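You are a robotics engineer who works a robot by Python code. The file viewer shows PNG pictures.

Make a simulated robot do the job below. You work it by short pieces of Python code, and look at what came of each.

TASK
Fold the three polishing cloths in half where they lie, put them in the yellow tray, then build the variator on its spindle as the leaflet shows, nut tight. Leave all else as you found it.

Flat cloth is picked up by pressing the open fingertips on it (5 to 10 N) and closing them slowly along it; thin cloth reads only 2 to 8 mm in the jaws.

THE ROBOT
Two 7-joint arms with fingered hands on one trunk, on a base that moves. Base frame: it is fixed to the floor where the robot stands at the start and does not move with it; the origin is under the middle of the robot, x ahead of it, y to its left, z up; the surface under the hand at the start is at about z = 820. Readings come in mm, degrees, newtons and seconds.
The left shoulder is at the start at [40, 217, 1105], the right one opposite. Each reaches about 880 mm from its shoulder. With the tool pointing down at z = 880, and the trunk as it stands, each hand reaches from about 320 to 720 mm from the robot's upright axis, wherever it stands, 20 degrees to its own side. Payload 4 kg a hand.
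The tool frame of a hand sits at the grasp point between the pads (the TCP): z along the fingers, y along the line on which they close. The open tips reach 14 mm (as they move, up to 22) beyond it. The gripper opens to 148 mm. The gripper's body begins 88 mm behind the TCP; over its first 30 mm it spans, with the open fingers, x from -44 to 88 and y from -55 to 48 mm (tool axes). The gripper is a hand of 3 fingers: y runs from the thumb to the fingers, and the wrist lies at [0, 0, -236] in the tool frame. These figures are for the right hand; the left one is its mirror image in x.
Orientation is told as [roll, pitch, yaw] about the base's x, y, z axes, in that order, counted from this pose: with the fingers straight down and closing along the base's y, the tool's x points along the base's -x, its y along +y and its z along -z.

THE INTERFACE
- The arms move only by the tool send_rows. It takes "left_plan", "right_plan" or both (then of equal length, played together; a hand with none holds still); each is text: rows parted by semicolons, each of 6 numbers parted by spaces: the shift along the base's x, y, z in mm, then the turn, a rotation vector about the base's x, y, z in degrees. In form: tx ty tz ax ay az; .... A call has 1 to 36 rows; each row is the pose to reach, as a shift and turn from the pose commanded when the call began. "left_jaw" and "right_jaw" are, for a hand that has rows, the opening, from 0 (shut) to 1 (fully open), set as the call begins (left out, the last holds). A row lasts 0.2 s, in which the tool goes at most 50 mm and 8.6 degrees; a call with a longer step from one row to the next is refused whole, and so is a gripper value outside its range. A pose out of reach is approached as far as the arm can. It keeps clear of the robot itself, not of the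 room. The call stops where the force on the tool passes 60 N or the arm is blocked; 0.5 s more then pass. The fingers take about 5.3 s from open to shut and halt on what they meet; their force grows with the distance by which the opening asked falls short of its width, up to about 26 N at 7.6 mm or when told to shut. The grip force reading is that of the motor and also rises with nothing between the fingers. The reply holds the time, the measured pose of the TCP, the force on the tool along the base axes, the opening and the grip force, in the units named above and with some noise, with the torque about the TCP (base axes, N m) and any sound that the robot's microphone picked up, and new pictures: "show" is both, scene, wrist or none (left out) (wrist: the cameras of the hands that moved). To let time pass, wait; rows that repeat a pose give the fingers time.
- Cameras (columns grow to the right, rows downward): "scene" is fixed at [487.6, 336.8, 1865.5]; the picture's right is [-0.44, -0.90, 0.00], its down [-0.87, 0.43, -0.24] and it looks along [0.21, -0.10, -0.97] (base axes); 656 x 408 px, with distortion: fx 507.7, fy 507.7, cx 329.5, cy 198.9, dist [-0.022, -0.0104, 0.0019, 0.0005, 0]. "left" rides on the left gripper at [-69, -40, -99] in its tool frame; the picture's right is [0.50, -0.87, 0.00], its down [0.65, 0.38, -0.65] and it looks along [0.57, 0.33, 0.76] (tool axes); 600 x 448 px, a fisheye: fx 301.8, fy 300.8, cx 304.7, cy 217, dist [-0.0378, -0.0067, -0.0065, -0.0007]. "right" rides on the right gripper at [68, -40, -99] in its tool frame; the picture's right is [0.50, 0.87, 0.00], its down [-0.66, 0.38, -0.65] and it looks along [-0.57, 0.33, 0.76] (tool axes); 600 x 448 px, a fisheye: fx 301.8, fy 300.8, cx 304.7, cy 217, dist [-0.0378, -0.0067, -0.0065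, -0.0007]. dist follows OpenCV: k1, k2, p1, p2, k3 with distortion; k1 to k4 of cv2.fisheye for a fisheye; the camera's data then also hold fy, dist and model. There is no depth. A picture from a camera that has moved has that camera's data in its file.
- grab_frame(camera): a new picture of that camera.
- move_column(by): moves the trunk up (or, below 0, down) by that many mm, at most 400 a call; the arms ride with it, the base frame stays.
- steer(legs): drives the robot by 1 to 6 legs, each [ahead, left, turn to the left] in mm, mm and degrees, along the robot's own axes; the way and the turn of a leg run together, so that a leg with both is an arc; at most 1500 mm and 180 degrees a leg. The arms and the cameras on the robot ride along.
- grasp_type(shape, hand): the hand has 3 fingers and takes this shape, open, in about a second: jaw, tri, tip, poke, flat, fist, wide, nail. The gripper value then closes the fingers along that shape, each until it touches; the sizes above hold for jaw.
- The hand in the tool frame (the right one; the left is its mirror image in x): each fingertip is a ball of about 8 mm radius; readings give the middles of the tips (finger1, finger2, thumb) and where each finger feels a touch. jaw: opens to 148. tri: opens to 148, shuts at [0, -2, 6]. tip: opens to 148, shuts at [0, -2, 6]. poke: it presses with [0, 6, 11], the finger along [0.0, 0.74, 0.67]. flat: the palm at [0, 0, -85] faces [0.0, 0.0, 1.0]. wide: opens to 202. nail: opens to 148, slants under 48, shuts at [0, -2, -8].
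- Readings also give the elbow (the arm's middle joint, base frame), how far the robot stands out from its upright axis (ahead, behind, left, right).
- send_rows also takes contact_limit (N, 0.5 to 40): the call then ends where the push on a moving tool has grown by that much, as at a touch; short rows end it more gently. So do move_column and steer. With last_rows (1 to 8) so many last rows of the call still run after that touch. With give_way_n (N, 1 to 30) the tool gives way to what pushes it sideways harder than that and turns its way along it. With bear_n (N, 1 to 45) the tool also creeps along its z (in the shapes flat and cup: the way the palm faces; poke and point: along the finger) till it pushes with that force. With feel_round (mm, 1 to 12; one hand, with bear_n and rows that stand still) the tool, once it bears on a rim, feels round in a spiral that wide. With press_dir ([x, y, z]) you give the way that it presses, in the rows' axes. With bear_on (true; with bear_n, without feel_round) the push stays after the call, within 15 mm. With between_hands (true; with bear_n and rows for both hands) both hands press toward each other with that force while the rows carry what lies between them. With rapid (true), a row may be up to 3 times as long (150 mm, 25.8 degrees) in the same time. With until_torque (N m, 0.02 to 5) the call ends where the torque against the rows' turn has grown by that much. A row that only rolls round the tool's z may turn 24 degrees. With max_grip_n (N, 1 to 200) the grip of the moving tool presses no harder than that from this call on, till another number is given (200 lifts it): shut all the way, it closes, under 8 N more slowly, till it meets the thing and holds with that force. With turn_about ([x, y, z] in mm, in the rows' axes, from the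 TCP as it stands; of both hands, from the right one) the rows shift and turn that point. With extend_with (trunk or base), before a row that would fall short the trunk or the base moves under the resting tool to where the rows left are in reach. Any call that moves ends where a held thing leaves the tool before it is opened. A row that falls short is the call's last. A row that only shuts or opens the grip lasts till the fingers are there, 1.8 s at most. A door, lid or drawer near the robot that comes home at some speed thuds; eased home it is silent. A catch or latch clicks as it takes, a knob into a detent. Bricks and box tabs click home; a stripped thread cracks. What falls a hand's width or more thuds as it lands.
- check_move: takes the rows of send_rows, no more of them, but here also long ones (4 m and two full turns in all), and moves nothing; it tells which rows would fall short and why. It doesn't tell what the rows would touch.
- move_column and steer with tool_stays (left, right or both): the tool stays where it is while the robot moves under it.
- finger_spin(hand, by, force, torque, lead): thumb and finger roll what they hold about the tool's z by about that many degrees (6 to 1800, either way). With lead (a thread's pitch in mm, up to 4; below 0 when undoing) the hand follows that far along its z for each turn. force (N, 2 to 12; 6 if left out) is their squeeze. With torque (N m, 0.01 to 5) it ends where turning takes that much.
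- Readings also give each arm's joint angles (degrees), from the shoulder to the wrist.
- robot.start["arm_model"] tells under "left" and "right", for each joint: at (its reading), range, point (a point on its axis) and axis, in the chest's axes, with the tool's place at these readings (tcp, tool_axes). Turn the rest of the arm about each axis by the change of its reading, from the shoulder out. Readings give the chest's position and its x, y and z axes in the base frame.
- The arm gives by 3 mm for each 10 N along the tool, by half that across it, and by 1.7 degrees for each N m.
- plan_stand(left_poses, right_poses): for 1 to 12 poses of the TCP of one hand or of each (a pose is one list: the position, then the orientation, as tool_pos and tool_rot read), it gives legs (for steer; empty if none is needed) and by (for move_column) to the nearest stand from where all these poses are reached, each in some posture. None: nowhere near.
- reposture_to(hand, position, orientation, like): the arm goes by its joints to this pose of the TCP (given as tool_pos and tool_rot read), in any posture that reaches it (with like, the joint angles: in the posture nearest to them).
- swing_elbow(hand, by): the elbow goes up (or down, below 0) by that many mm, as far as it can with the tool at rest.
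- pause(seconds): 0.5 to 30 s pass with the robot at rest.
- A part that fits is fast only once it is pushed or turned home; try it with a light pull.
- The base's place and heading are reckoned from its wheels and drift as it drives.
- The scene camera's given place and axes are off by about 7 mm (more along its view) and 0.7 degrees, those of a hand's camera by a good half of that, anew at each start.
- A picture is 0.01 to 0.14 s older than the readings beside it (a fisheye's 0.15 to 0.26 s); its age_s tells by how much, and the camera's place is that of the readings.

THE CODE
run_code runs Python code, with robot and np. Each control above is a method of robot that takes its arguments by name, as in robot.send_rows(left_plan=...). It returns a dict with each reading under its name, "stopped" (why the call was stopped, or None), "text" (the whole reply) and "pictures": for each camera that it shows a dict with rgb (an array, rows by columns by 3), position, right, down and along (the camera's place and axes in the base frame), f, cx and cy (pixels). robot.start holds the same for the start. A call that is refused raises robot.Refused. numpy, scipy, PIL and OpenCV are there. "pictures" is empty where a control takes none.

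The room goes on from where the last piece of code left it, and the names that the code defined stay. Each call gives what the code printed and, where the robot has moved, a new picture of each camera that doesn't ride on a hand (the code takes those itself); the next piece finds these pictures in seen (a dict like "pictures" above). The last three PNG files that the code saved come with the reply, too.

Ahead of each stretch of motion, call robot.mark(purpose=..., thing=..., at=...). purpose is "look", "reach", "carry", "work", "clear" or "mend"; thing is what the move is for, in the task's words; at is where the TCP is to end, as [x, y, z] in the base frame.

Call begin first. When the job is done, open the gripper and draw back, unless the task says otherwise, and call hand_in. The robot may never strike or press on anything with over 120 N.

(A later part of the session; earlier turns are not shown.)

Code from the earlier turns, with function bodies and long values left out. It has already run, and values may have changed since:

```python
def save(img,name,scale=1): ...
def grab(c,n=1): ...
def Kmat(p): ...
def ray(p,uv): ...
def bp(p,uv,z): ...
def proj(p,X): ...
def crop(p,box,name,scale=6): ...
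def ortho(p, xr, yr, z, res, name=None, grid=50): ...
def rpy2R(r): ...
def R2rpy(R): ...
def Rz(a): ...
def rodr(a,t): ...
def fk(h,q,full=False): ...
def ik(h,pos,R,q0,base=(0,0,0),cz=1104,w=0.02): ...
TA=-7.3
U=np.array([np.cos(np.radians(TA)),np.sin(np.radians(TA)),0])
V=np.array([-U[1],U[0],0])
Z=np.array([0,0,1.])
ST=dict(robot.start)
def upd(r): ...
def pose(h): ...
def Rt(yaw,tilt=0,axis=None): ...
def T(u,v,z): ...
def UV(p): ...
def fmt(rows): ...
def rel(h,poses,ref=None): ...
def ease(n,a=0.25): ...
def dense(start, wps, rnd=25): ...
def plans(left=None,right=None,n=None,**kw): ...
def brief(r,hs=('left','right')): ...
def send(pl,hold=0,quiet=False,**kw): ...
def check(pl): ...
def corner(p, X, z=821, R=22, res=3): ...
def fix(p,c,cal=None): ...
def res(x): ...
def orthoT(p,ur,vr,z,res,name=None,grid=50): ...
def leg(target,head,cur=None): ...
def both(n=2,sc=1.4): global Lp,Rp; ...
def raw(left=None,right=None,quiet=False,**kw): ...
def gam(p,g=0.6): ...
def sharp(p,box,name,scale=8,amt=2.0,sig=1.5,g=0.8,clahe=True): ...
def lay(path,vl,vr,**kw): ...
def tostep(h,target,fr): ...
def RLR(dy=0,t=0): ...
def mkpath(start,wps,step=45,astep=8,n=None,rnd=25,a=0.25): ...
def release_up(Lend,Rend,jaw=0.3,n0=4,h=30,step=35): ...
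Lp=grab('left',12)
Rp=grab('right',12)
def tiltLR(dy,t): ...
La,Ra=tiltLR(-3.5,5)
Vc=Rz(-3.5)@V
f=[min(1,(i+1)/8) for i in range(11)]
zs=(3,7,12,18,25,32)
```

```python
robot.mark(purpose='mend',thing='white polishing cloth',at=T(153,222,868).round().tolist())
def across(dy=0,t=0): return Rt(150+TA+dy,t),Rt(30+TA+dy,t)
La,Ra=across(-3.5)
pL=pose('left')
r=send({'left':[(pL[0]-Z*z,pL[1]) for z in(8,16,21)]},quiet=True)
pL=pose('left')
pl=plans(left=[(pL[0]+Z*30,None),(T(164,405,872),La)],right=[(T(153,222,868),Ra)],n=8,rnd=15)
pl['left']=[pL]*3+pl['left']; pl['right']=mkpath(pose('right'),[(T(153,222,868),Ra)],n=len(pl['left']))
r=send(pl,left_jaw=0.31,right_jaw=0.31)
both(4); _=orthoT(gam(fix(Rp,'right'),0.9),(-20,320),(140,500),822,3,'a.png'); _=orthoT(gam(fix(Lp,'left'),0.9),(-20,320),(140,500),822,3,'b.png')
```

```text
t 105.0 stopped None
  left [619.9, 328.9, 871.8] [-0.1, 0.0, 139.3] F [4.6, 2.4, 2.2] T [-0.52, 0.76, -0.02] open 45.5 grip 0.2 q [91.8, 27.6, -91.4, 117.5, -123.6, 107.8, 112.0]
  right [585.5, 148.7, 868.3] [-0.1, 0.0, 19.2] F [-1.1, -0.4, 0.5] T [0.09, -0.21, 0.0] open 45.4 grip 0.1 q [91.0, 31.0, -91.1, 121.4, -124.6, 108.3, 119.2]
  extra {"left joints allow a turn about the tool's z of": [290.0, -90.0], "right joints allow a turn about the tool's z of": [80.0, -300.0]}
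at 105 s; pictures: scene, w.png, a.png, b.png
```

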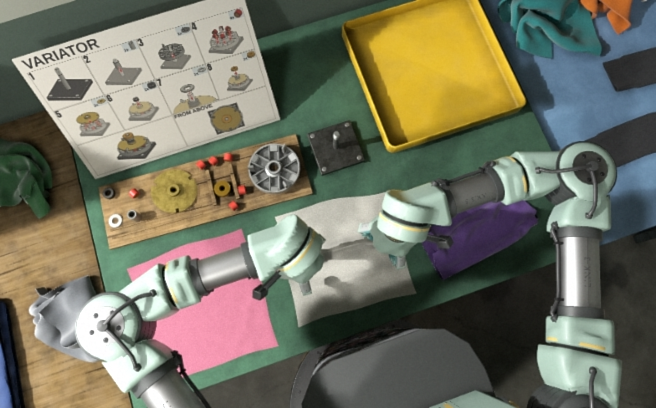

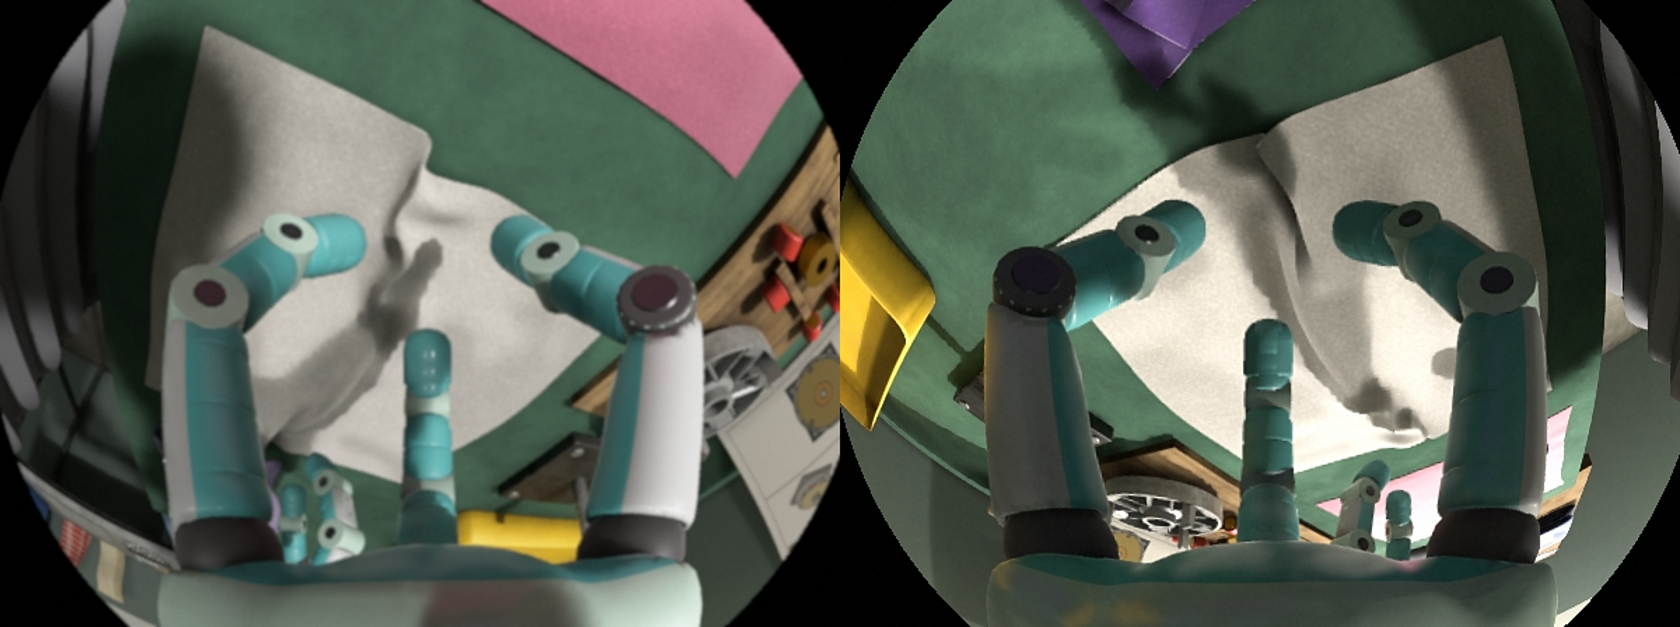

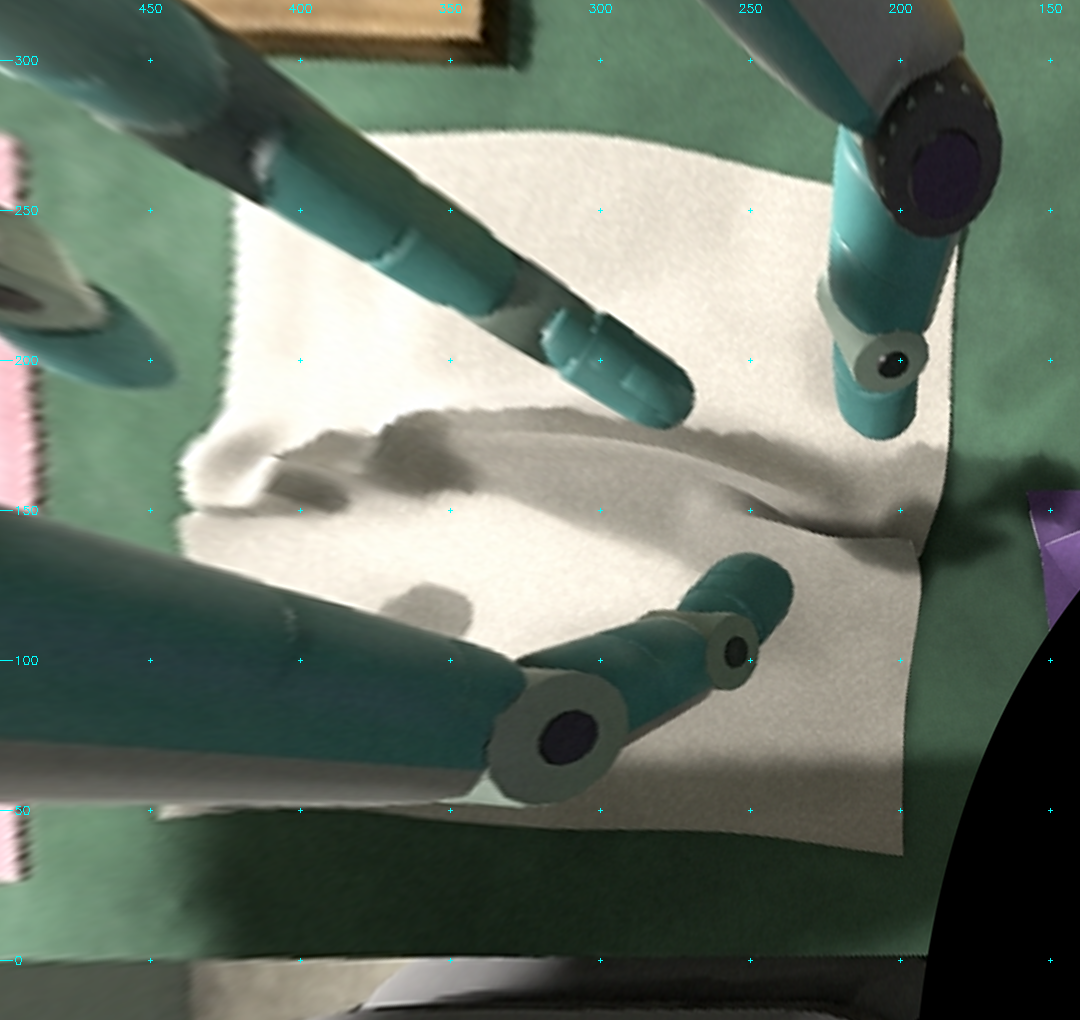

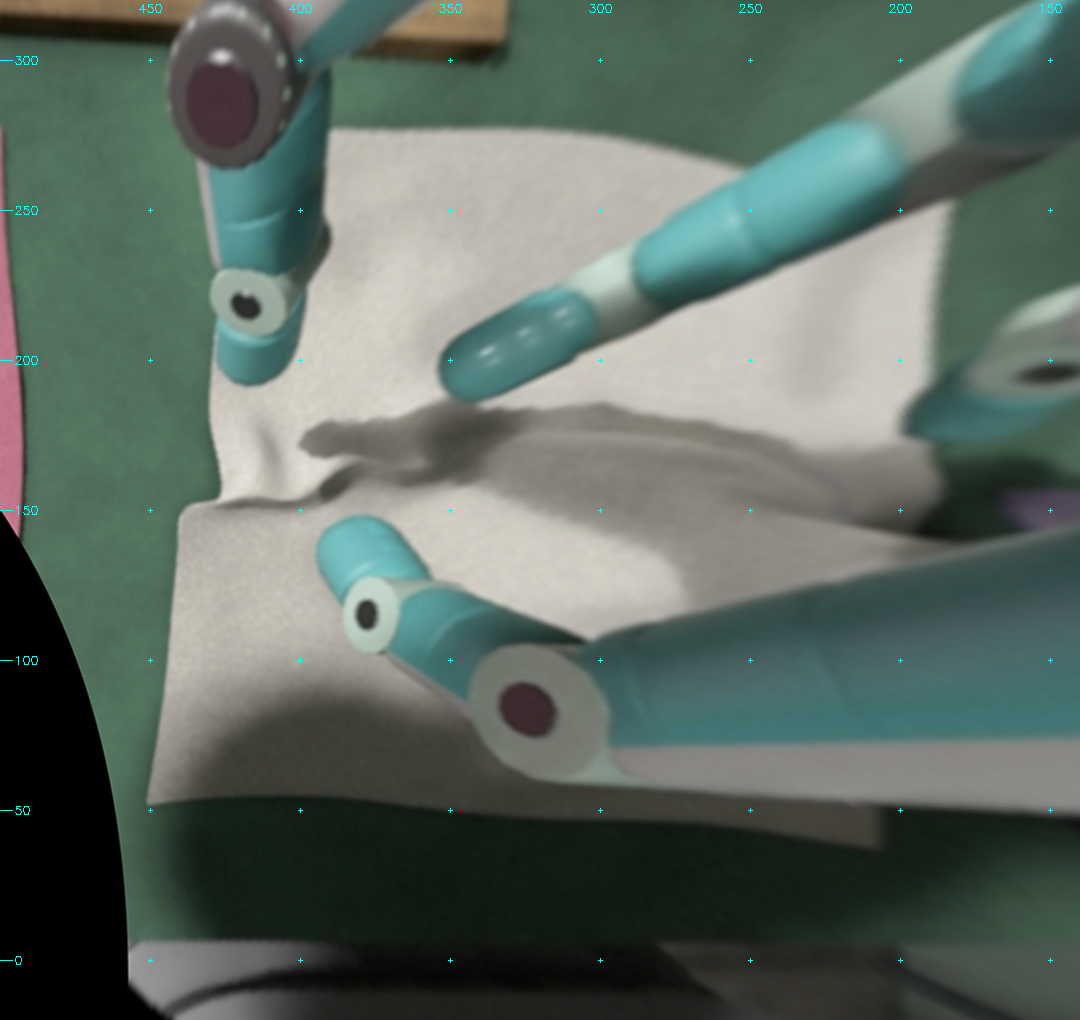

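```python
La,Ra=RLR(-4,0)
robot.mark(purpose='mend',thing='white polishing cloth',at=T(148.5,223,835).round().tolist())
r=send(plans(left=[(T(162.5,396,850),La),(T(162.5,396,831.8),La)],right=[(T(148.5,223,850),Ra),(T(148.5,223,831.8),Ra)],step=20,rnd=8,a=0.4))
both(2)
```

```text
t 106.9 stopped None
  left [616.6, 320.1, 835.0] [0.2, 0.4, 168.7] F [5.1, 2.6, 8.2] T [-0.62, 0.72, -0.01] open 46.1 grip 0.1 q [84.2, 26.3, -89.2, 117.1, -131.7, 110.3, 140.9]
  right [581.2, 150.4, 835.6] [0.0, 0.0, -11.3] F [1.2, -0.9, 7.7] T [-0.05, 0.09, 0.01] open 45.8 grip 0.2 q [83.4, 30.9, -88.3, 121.6, -132.2, 111.6, 148.3]
  extra {"left joints allow a turn about the tool's z of": [330.0, -60.0], "right joints allow a turn about the tool's z of": [50.0, -340.0]}
at 107 s; pictures: scene, w.png
```

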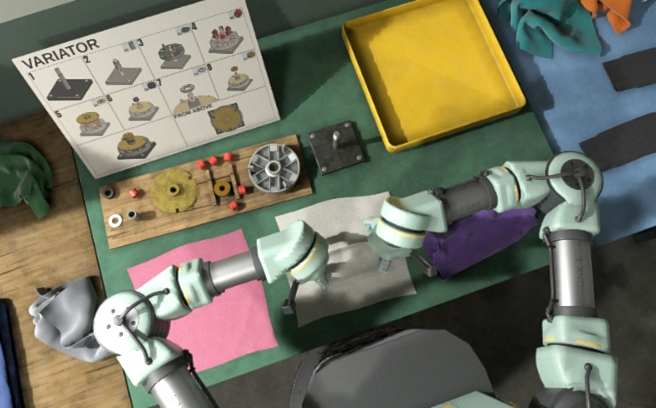

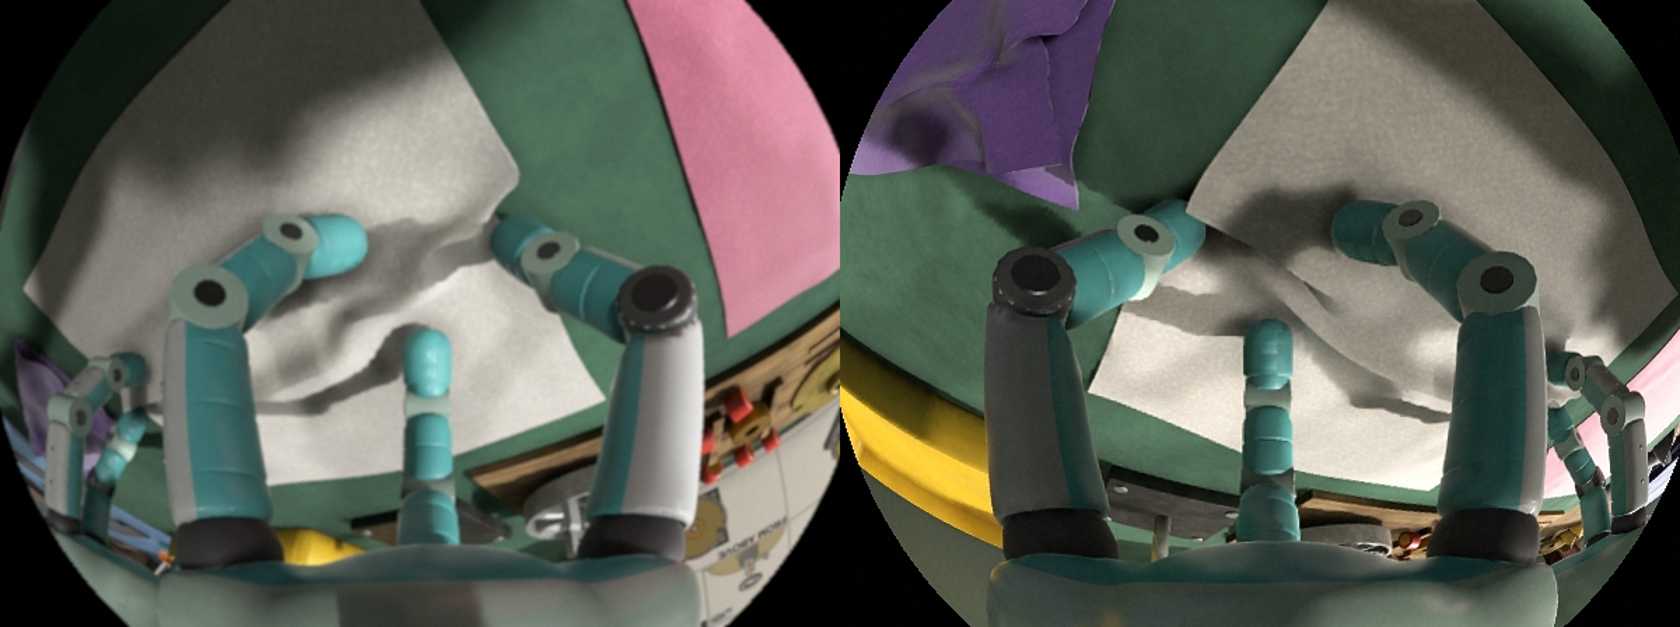

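```python
robot.mark(purpose='work',thing='white polishing cloth',at=T(149,231,865).round().tolist())
def pinch(Vc,inw=8,sink=1.5,n=11):
    f=[min(1,(i+1)/7) for i in range(n)]; g=[min(1,(i+1)/4) for i in range(n)]
    r=raw(left=[-Vc*inw*t-Z*sink*s for t,s in zip(f,g)],right=[Vc*inw*t-Z*sink*s for t,s in zip(f,g)],left_jaw=0,right_jaw=0,max_grip_n=12)
    print(ST['left_fingertips'],ST['right_fingertips']); return r
r=pinch(Vc)
if min(r['left_grip_force'],r['right_grip_force'])>8:
    zs=(3,8,15,24,34)
    r=raw(left=[Z*z-Vc*z*0.05 for z in zs],right=[Z*z+Vc*z*0.05 for z in zs]); print(ST['left_fingertips'],ST['right_fingertips'])
both(3,1.4)
```

```text
t 109.8 stopped None
  left [616.3, 312.0, 832.9] [0.0, 0.4, 168.7] F [6.1, 2.6, 7.7] T [-0.62, 0.67, 0.0] open 12.5 grip 11.9 q [84.0, 25.0, -89.3, 116.3, -132.1, 110.4, 141.4]
  right [583.2, 158.4, 832.8] [0.2, 0.0, -11.4] F [-0.6, 0.2, 7.8] T [0.08, 0.02, 0.01] open 17.4 grip 12.1 q [83.0, 29.6, -88.3, 121.0, -132.7, 111.5, 149.0]
  extra {'left_mean force': [6.49, 8.99, 14.35], 'right_mean force': [0.29, -1.18, 5.32], "left joints allow a turn about the tool's z of": [330.0, -50.0], "right joints allow a turn about the tool's z of": [50.0, -340.0]}
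[[-16.2, 9.1, 2.9], [15.2, 9.0, 2.5], [0.4, 0.5, 3.6]] [[9.6, 3.4, 2.6], [-5.6, -0.5, 1.2], [0.3, -12.9, 3.0]]
t 111.3 stopped stopped in row 5 (right hand): the held thing left the tool; the commanded pose is now the measured one
  left [614.7, 310.7, 864.4] [0.0, 0.0, 168.7] F [4.7, 2.8, 1.3] T [-0.6, 0.78, -0.03] open 11.3 grip 12.4 q [87.3, 24.6, -87.3, 116.5, -128.8, 113.1, 140.6]
  right [583.3, 160.2, 863.5] [0.0, 0.0, -11.4] F [0.5, -0.5, -0.9] T [0.12, 0.06, -0.01] open 7.8 grip 0.1 q [86.4, 29.2, -86.3, 121.3, -129.6, 114.2, 148.3]
  extra {"left joints allow a turn about the tool's z of": [320.0, -60.0], "right joints allow a turn about the tool's z of": [50.0, -330.0], 'stopped in row 5 (right hand)': 'the held thing left the tool; the commanded pose is now the measured one'}
[[-16.2, 9.1, 2.9], [13.8, 8.1, 2.7], [0.8, 2.3, 2.6]] [[7.7, 4.1, 5.1], [-4.9, 1.5, 5.7], [0.2, -12.4, 4.9]]
at 111 s; pictures: scene, w.png
```

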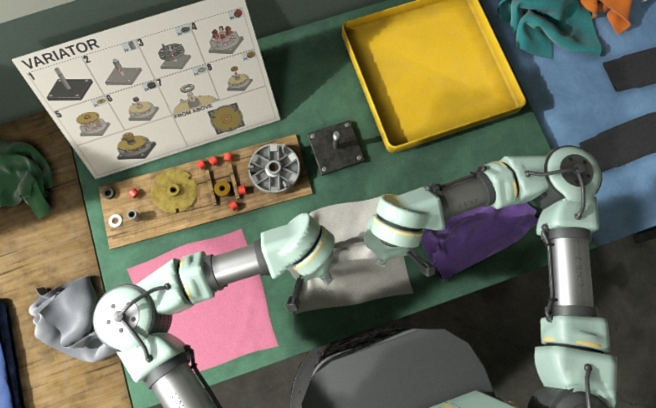

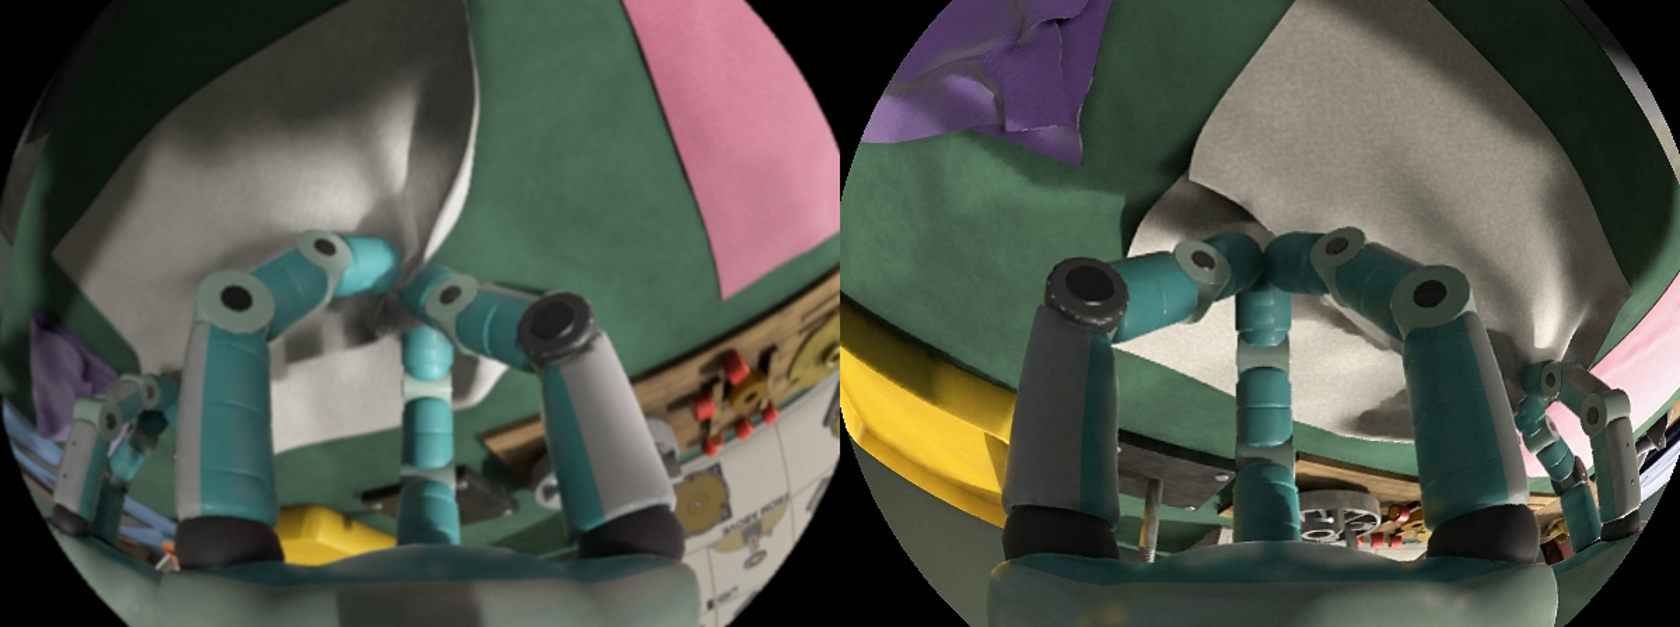

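```python
robot.mark(purpose='mend',thing='white polishing cloth',at=T(147,227,835).round().tolist())
r=raw(right=tostep('right',T(147,227,852),(0.1,0.25,0.4,0.55,0.7,0.85,1)),right_jaw=0.33)
Rp=grab('right',4); _=orthoT(gam(fix(Rp,'right'),0.9),(20,290),(150,400),822,4,'a.png',grid=10)
```

```text
t 113.3 stopped None
  right [580.6, 153.8, 852.4] [0.0, 0.1, -11.4] F [0.4, -0.1, 0.1] T [0.05, 0.06, -0.01] open 48.0 grip 0.0 q [85.1, 30.4, -87.0, 122.1, -130.7, 113.3, 148.4]
  extra {"right joints allow a turn about the tool's z of": [50.0, -330.0]}
at 113 s; pictures: scene, a.png
```

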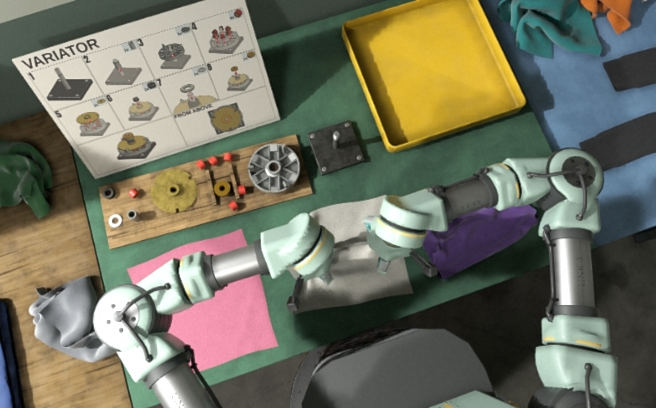

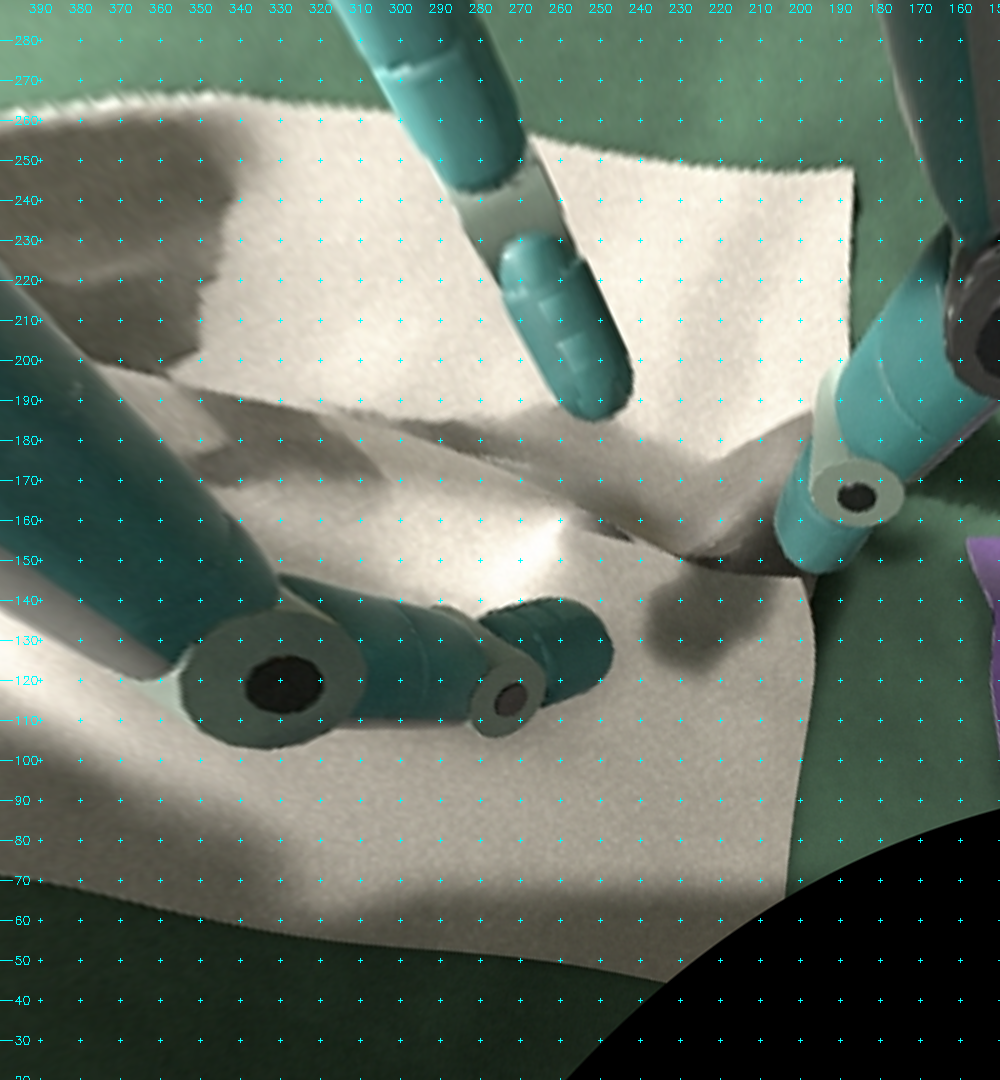

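```python
r=raw(right=tostep('right',T(146.5,231,831),(0.35,0.7,0.9,1)),left=[-Z*4,-Z*8,-Z*11,-Z*12])
f=[min(1,(i+1)/7) for i in range(11)]; g=[min(1,(i+1)/4) for i in range(11)]
r=raw(right=[Vc*7*t-Z*2*s for t,s in zip(f,g)],right_jaw=0,max_grip_n=12); print(ST['right_fingertips'])
both(3); sharp(Rp,(190,110,420,290),'b.png',4,amt=0.5,sig=2,g=0.7)
```

```text
t 114.6 stopped None
  left [614.3, 310.2, 852.6] [0.0, 0.0, 168.7] F [4.3, 2.3, 1.8] T [-0.49, 0.71, -0.01] open 11.3 grip 12.2 q [86.0, 24.6, -88.0, 116.3, -130.0, 112.2, 140.9]
  right [580.3, 159.0, 835.1] [0.2, -0.1, -11.4] F [-0.8, -2.3, 10.4] T [0.21, -0.03, -0.02] open 48.9 grip 0.1 q [83.1, 29.6, -88.0, 121.6, -132.8, 112.0, 149.4]
  extra {'right_touch': [None, None, [1.2, -34.7, 15.4]], "left joints allow a turn about the tool's z of": [320.0, -60.0], "right joints allow a turn about the tool's z of": [50.0, -340.0]}
t 117.5 stopped None
  right [580.7, 164.9, 832.3] [-0.1, 0.1, -11.5] F [-3.0, -4.1, 10.9] T [-0.03, 0.06, -0.04] open 17.4 grip 12.3 q [82.8, 28.4, -88.3, 120.9, -133.1, 112.2, 149.9]
  extra {'left_mean force': [4.67, 2.36, 2.27], 'right_mean force': [-2.61, -2.72, 8.35], "right joints allow a turn about the tool's z of": [50.0, -340.0]}
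[[12.5, 6.0, 1.9], [-11.1, 6.4, 1.6], [0.1, -6.7, 2.0]]
at 117 s; pictures: scene, w.png, b.png
```

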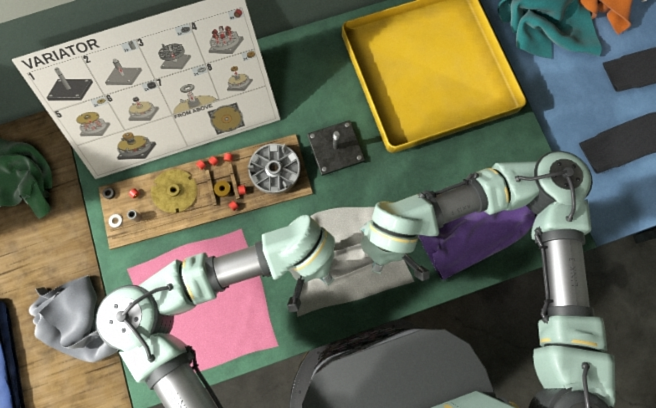

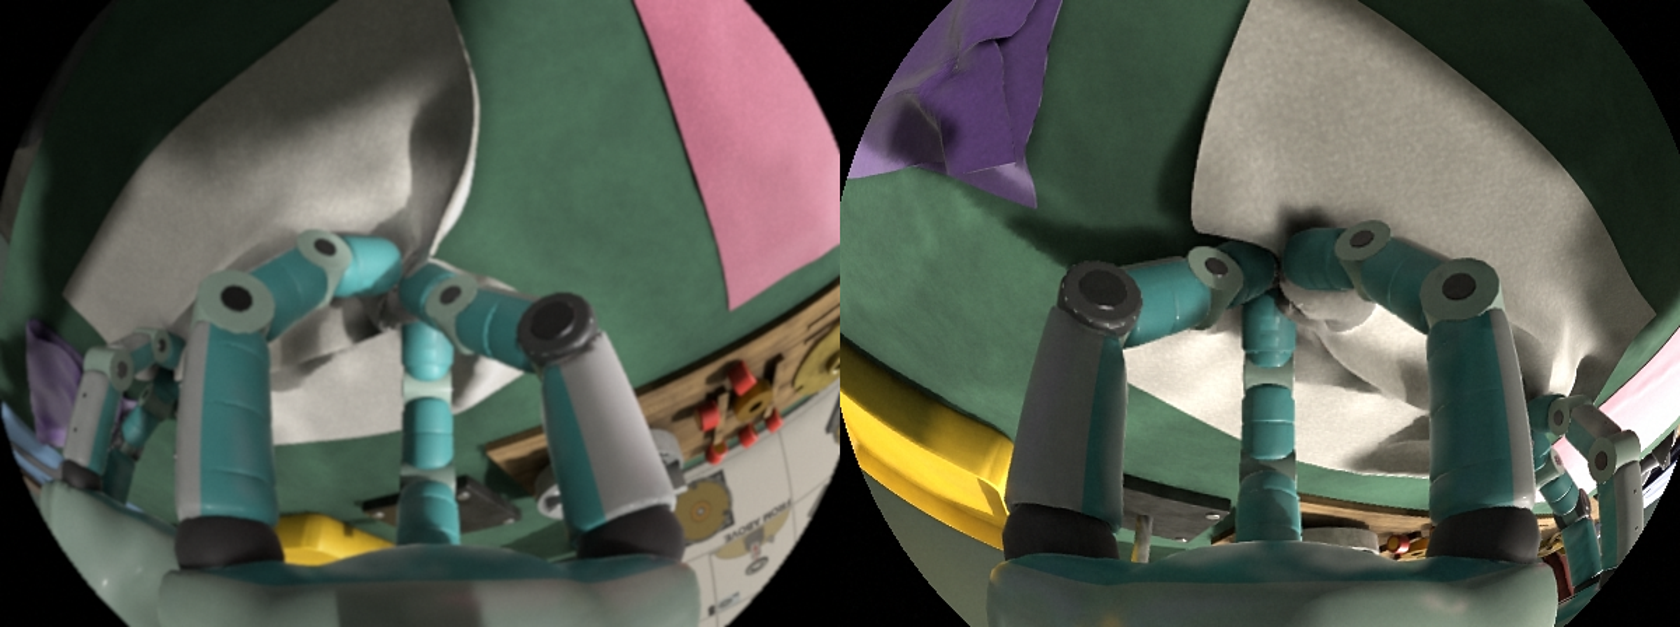

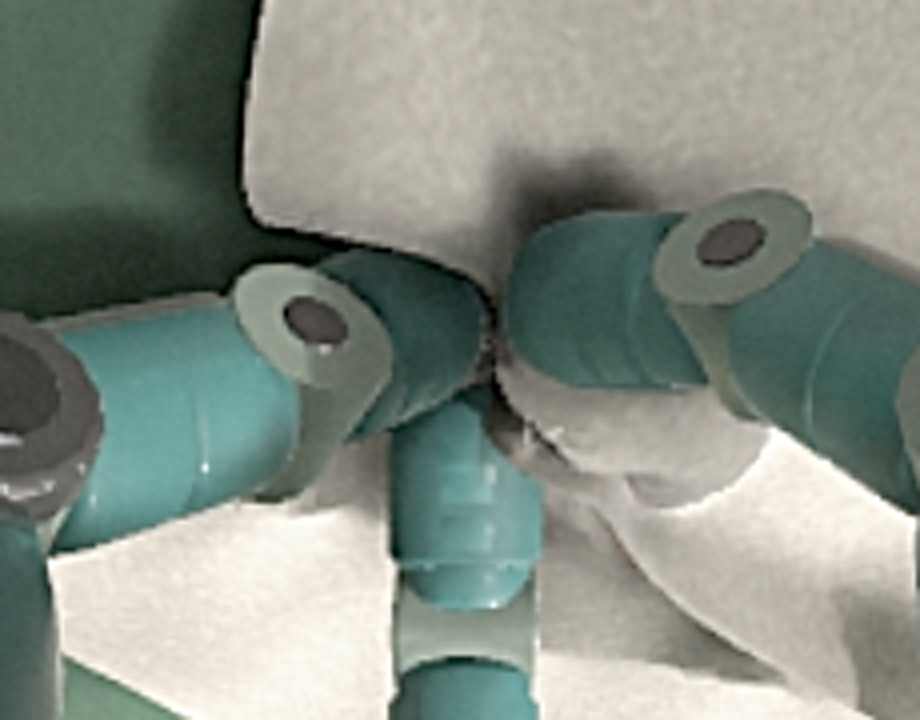

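```python
robot.mark(purpose='work',thing='white polishing cloth',at=T(160,238,960).round().tolist())
r=raw(left=[Z*z for z in (0,1,3,7,14,22)],right=[Z*z for z in (4,10,18,27,36,44)]); print(ST['left_fingertips'],ST['right_fingertips'])
if r['stopped'] is None and min(r['left_grip_force'],r['right_grip_force'])>8:
    r=send(plans(left=[(T(162,386,945),La),(T(200,386,968),La),(T(270,383,968),La)],right=[(T(147,238,945),Ra),(T(188,238,968),Ra),(T(260,235,968),Ra)],step=22))
both(3)
```

```text
t 119.3 stopped None
  left [615.2, 310.5, 874.6] [0.0, 0.0, 168.7] F [3.9, 2.5, 1.8] T [-0.55, 0.65, -0.03] open 11.3 grip 11.8 q [88.4, 24.6, -86.6, 116.5, -127.9, 113.9, 140.2]
  right [581.2, 166.1, 872.9] [0.0, 0.1, -11.3] F [0.1, -0.3, -0.4] T [0.08, 0.01, 0.01] open 13.2 grip 12.3 q [87.1, 28.3, -85.3, 121.5, -129.0, 115.4, 148.8]
  extra {"left joints allow a turn about the tool's z of": [320.0, -60.0], "right joints allow a turn about the tool's z of": [50.0, -330.0]}
[[-16.2, 9.1, 2.9], [13.8, 8.1, 2.7], [0.8, 2.3, 2.6]] [[11.0, 5.7, 2.7], [-10.5, 7.2, 2.6], [0.2, -6.3, 4.0]]
t 122.0 stopped None
  left [722.1, 293.6, 968.1] [0.0, -0.1, 168.7] F [4.9, 2.3, 2.1] T [-0.52, 0.81, -0.01] open 11.3 grip 12.3 q [101.0, 19.1, -88.2, 87.8, -119.6, 117.7, 115.7]
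  right [694.1, 147.7, 967.6] [-0.1, -0.1, -11.3] F [-0.3, 0.0, 0.1] T [0.01, -0.07, 0.0] open 13.2 grip 12.0 q [100.4, 23.8, -87.1, 92.8, -120.8, 119.0, 123.5]
  extra {"left joints allow a turn about the tool's z of": [290.0, -80.0], "right joints allow a turn about the tool's z of": [70.0, -300.0]}
at 122 s; pictures: scene, w.png
```

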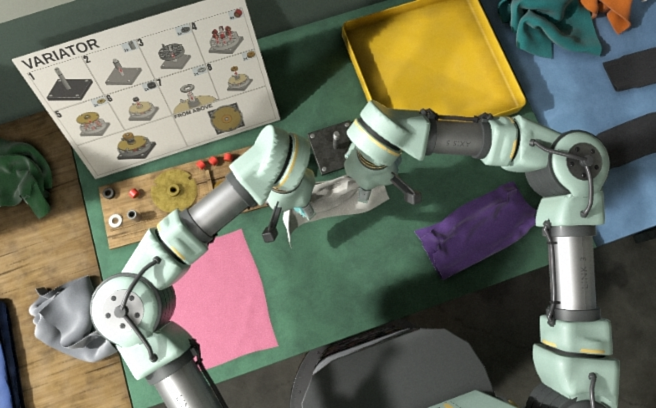

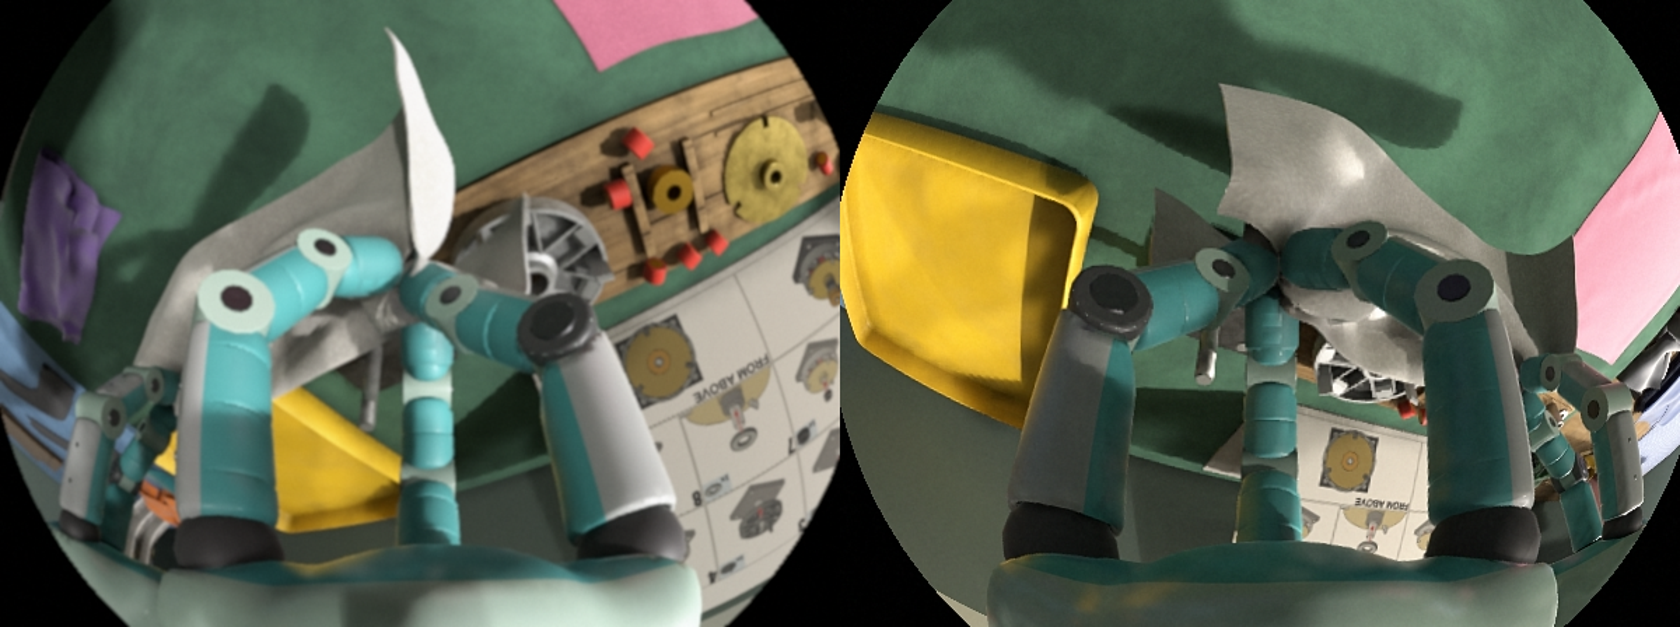

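```python
robot.mark(purpose='work',thing='white polishing cloth',at=T(255,232,955).round().tolist())
Lb,Rb=RLR(-2,35)
r=send(plans(left=[(T(262,388,955),Lb)],right=[(T(256,233,955),Rb)]))
both(3); S=grab('scene',4); crop(gam(S,0.8),(230,120,450,300),'a.png',5)
```

```text
t 123.8 stopped None
  left [714.7, 299.8, 954.4] [-1.2, 35.0, 170.1] F [5.0, 1.3, 2.1] T [-0.31, 0.88, -0.24] open 9.8 grip 11.4 q [99.7, 25.2, -92.5, 123.5, -153.0, 111.5, 150.0]
  right [688.8, 146.8, 955.4] [1.4, -34.7, -9.7] F [0.4, 0.2, -0.8] T [0.05, -0.1, 0.0] open 13.0 grip 11.8 q [99.2, 29.4, -91.5, 126.6, -153.2, 112.3, 152.2]
  extra {"left joints allow a turn about the tool's z of": [360.0, -30.0], "right joints allow a turn about the tool's z of": [30.0, -360.0]}
at 124 s; pictures: scene, w.png, a.png
```

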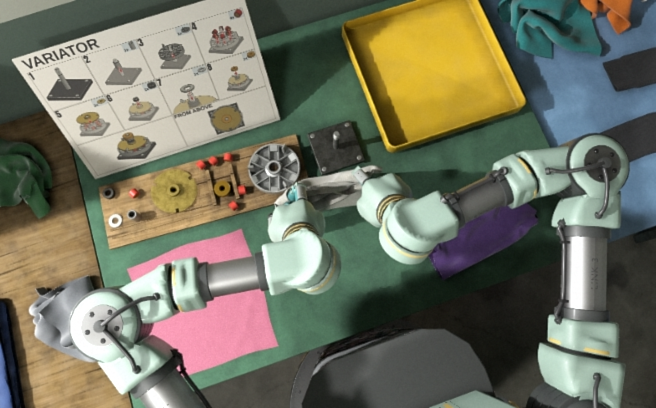

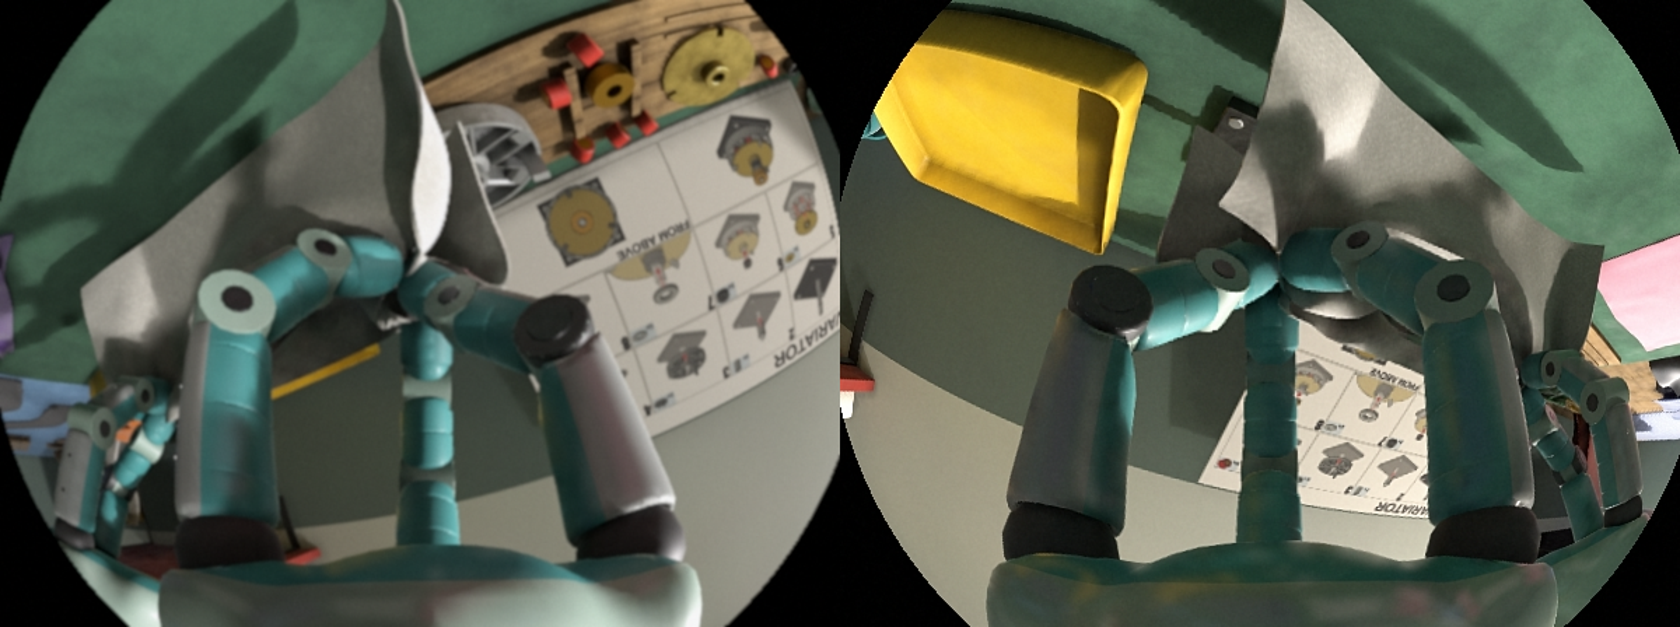

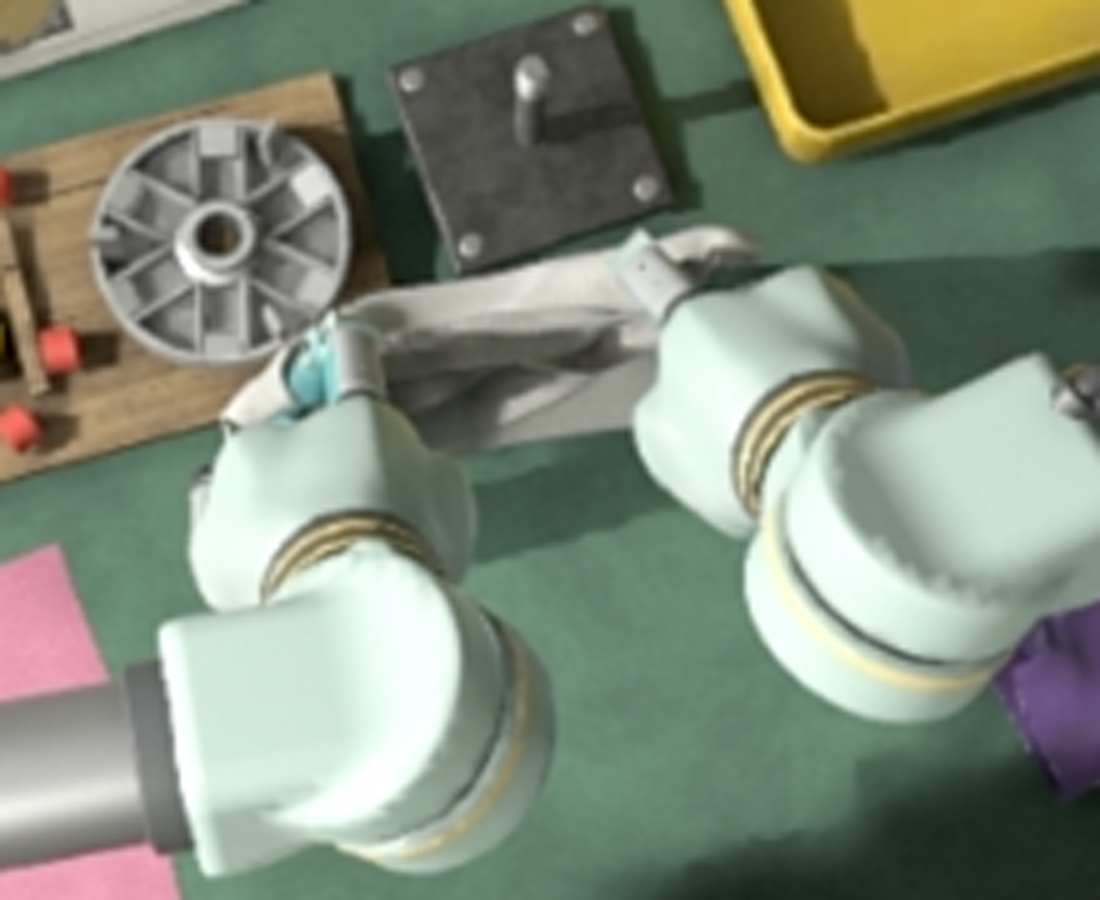

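```python
def tri(*obs):
    A=np.zeros((3,3)); b=np.zeros(3); L=[]
    for p,uv in obs:
        d=ray(p,uv)[0]; o=np.array(p['position']); M=np.eye(3)-np.outer(d,d); A+=M; b+=M@o; L.append((M,o))
    X=np.linalg.solve(A,b); return X,[float(np.linalg.norm(M@(X-o))) for M,o in L]
def UVZ(X): return np.r_[UV(X),X[2]].round(1)
l,rr=fix(Lp,'left'),fix(Rp,'right')
for a,b in [((392/1.4,-6/1.4),((1603-840)/1.4,246/1.4)),((392/1.4,-6/1.4),((1540-840)/1.4,243/1.4)),((82/1.4,290/1.4),((1290-840)/1.4,-6/1.4))]:
    X,e=tri((l,a),(rr,b)); print(UVZ(X),e)
pl=plans(left=[(T(240,388,938),Rt(180+TA-2,33)),(T(140,388,875),Rt(180+TA-2,18)),(T(112,388,849),Rt(180+TA-2,10))],right=[(T(235,233,938),Rt(TA-2,33)),(T(135,233,875),Rt(TA-2,18)),(T(107,233,849),Rt(TA-2,10))],step=14,rnd=20); check(pl)
```

```text
[227.3 427.6 852.6] [2.5264198781652576, 2.526419878165395]
[261.7 423.6 830.3] [15.942406932691675, 15.942406932691993]
[218.  200.2 869.6] [0.10838613714534621, 0.10838613714519686]
every row is in reach
left fingertips at the last pose, as now bent (base frame): [[550.0, 312.0, 843.0], [579.0, 308.0, 848.0], [566.0, 317.0, 846.0]]
right fingertips at the last pose, as now bent (base frame): [[532.0, 173.0, 845.0], [554.0, 171.0, 847.0], [541.0, 161.0, 845.0]]
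at 124 s; pictures: scene
```

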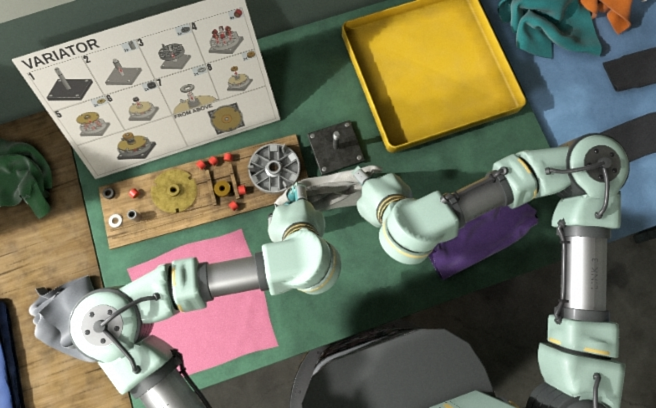

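```python
def lay2(path,vl,vr,dy=0,du=0,**kw):
    return plans(left=[(T(u+du,vl,z),Rt(180+TA+dy,t)) for u,z,t in path],right=[(T(u,vr,z),Rt(TA+dy,t)) for u,z,t in path],**kw)
robot.mark(purpose='work',thing='white polishing cloth',at=T(100,233,849).round().tolist())
pl=lay2([(246,930,35),(175,918,28),(122,885,17),(100,849,10)],388,233,-2,5,step=16,rnd=18); check(pl)
r=send(pl)
both(3); _=orthoT(gam(fix(Rp,'right'),0.9),(20,290),(150,470),822,3,'a.png'); _=orthoT(gam(fix(Lp,'left'),0.9),(20,290),(150,470),822,3,'b.png')
```

```text
every row is in reach
left fingertips at the last pose, as now bent (base frame): [[543.0, 313.0, 843.0], [572.0, 308.0, 848.0], [559.0, 318.0, 846.0]]
right fingertips at the last pose, as now bent (base frame): [[525.0, 174.0, 845.0], [547.0, 172.0, 847.0], [534.0, 162.0, 845.0]]
t 128.0 stopped None
  left [559.0, 319.5, 849.5] [-0.5, 10.0, 170.6] F [4.5, 1.9, 2.6] T [-0.48, 0.79, -0.1] open 9.7 grip 12.6 q [85.1, 23.1, -89.7, 135.6, -143.8, 118.4, 159.7]
  right [534.4, 166.1, 849.0] [0.4, -10.1, -9.2] F [0.2, 0.1, 0.0] T [0.05, -0.04, 0.01] open 11.1 grip 11.2 q [85.0, 27.8, -89.9, 139.2, -143.9, 117.6, 163.1]
  extra {"left joints allow a turn about the tool's z of": [360.0, -30.0], "right joints allow a turn about the tool's z of": [30.0, -360.0]}
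at 128 s; pictures: scene, w.png, a.png, b.png
```

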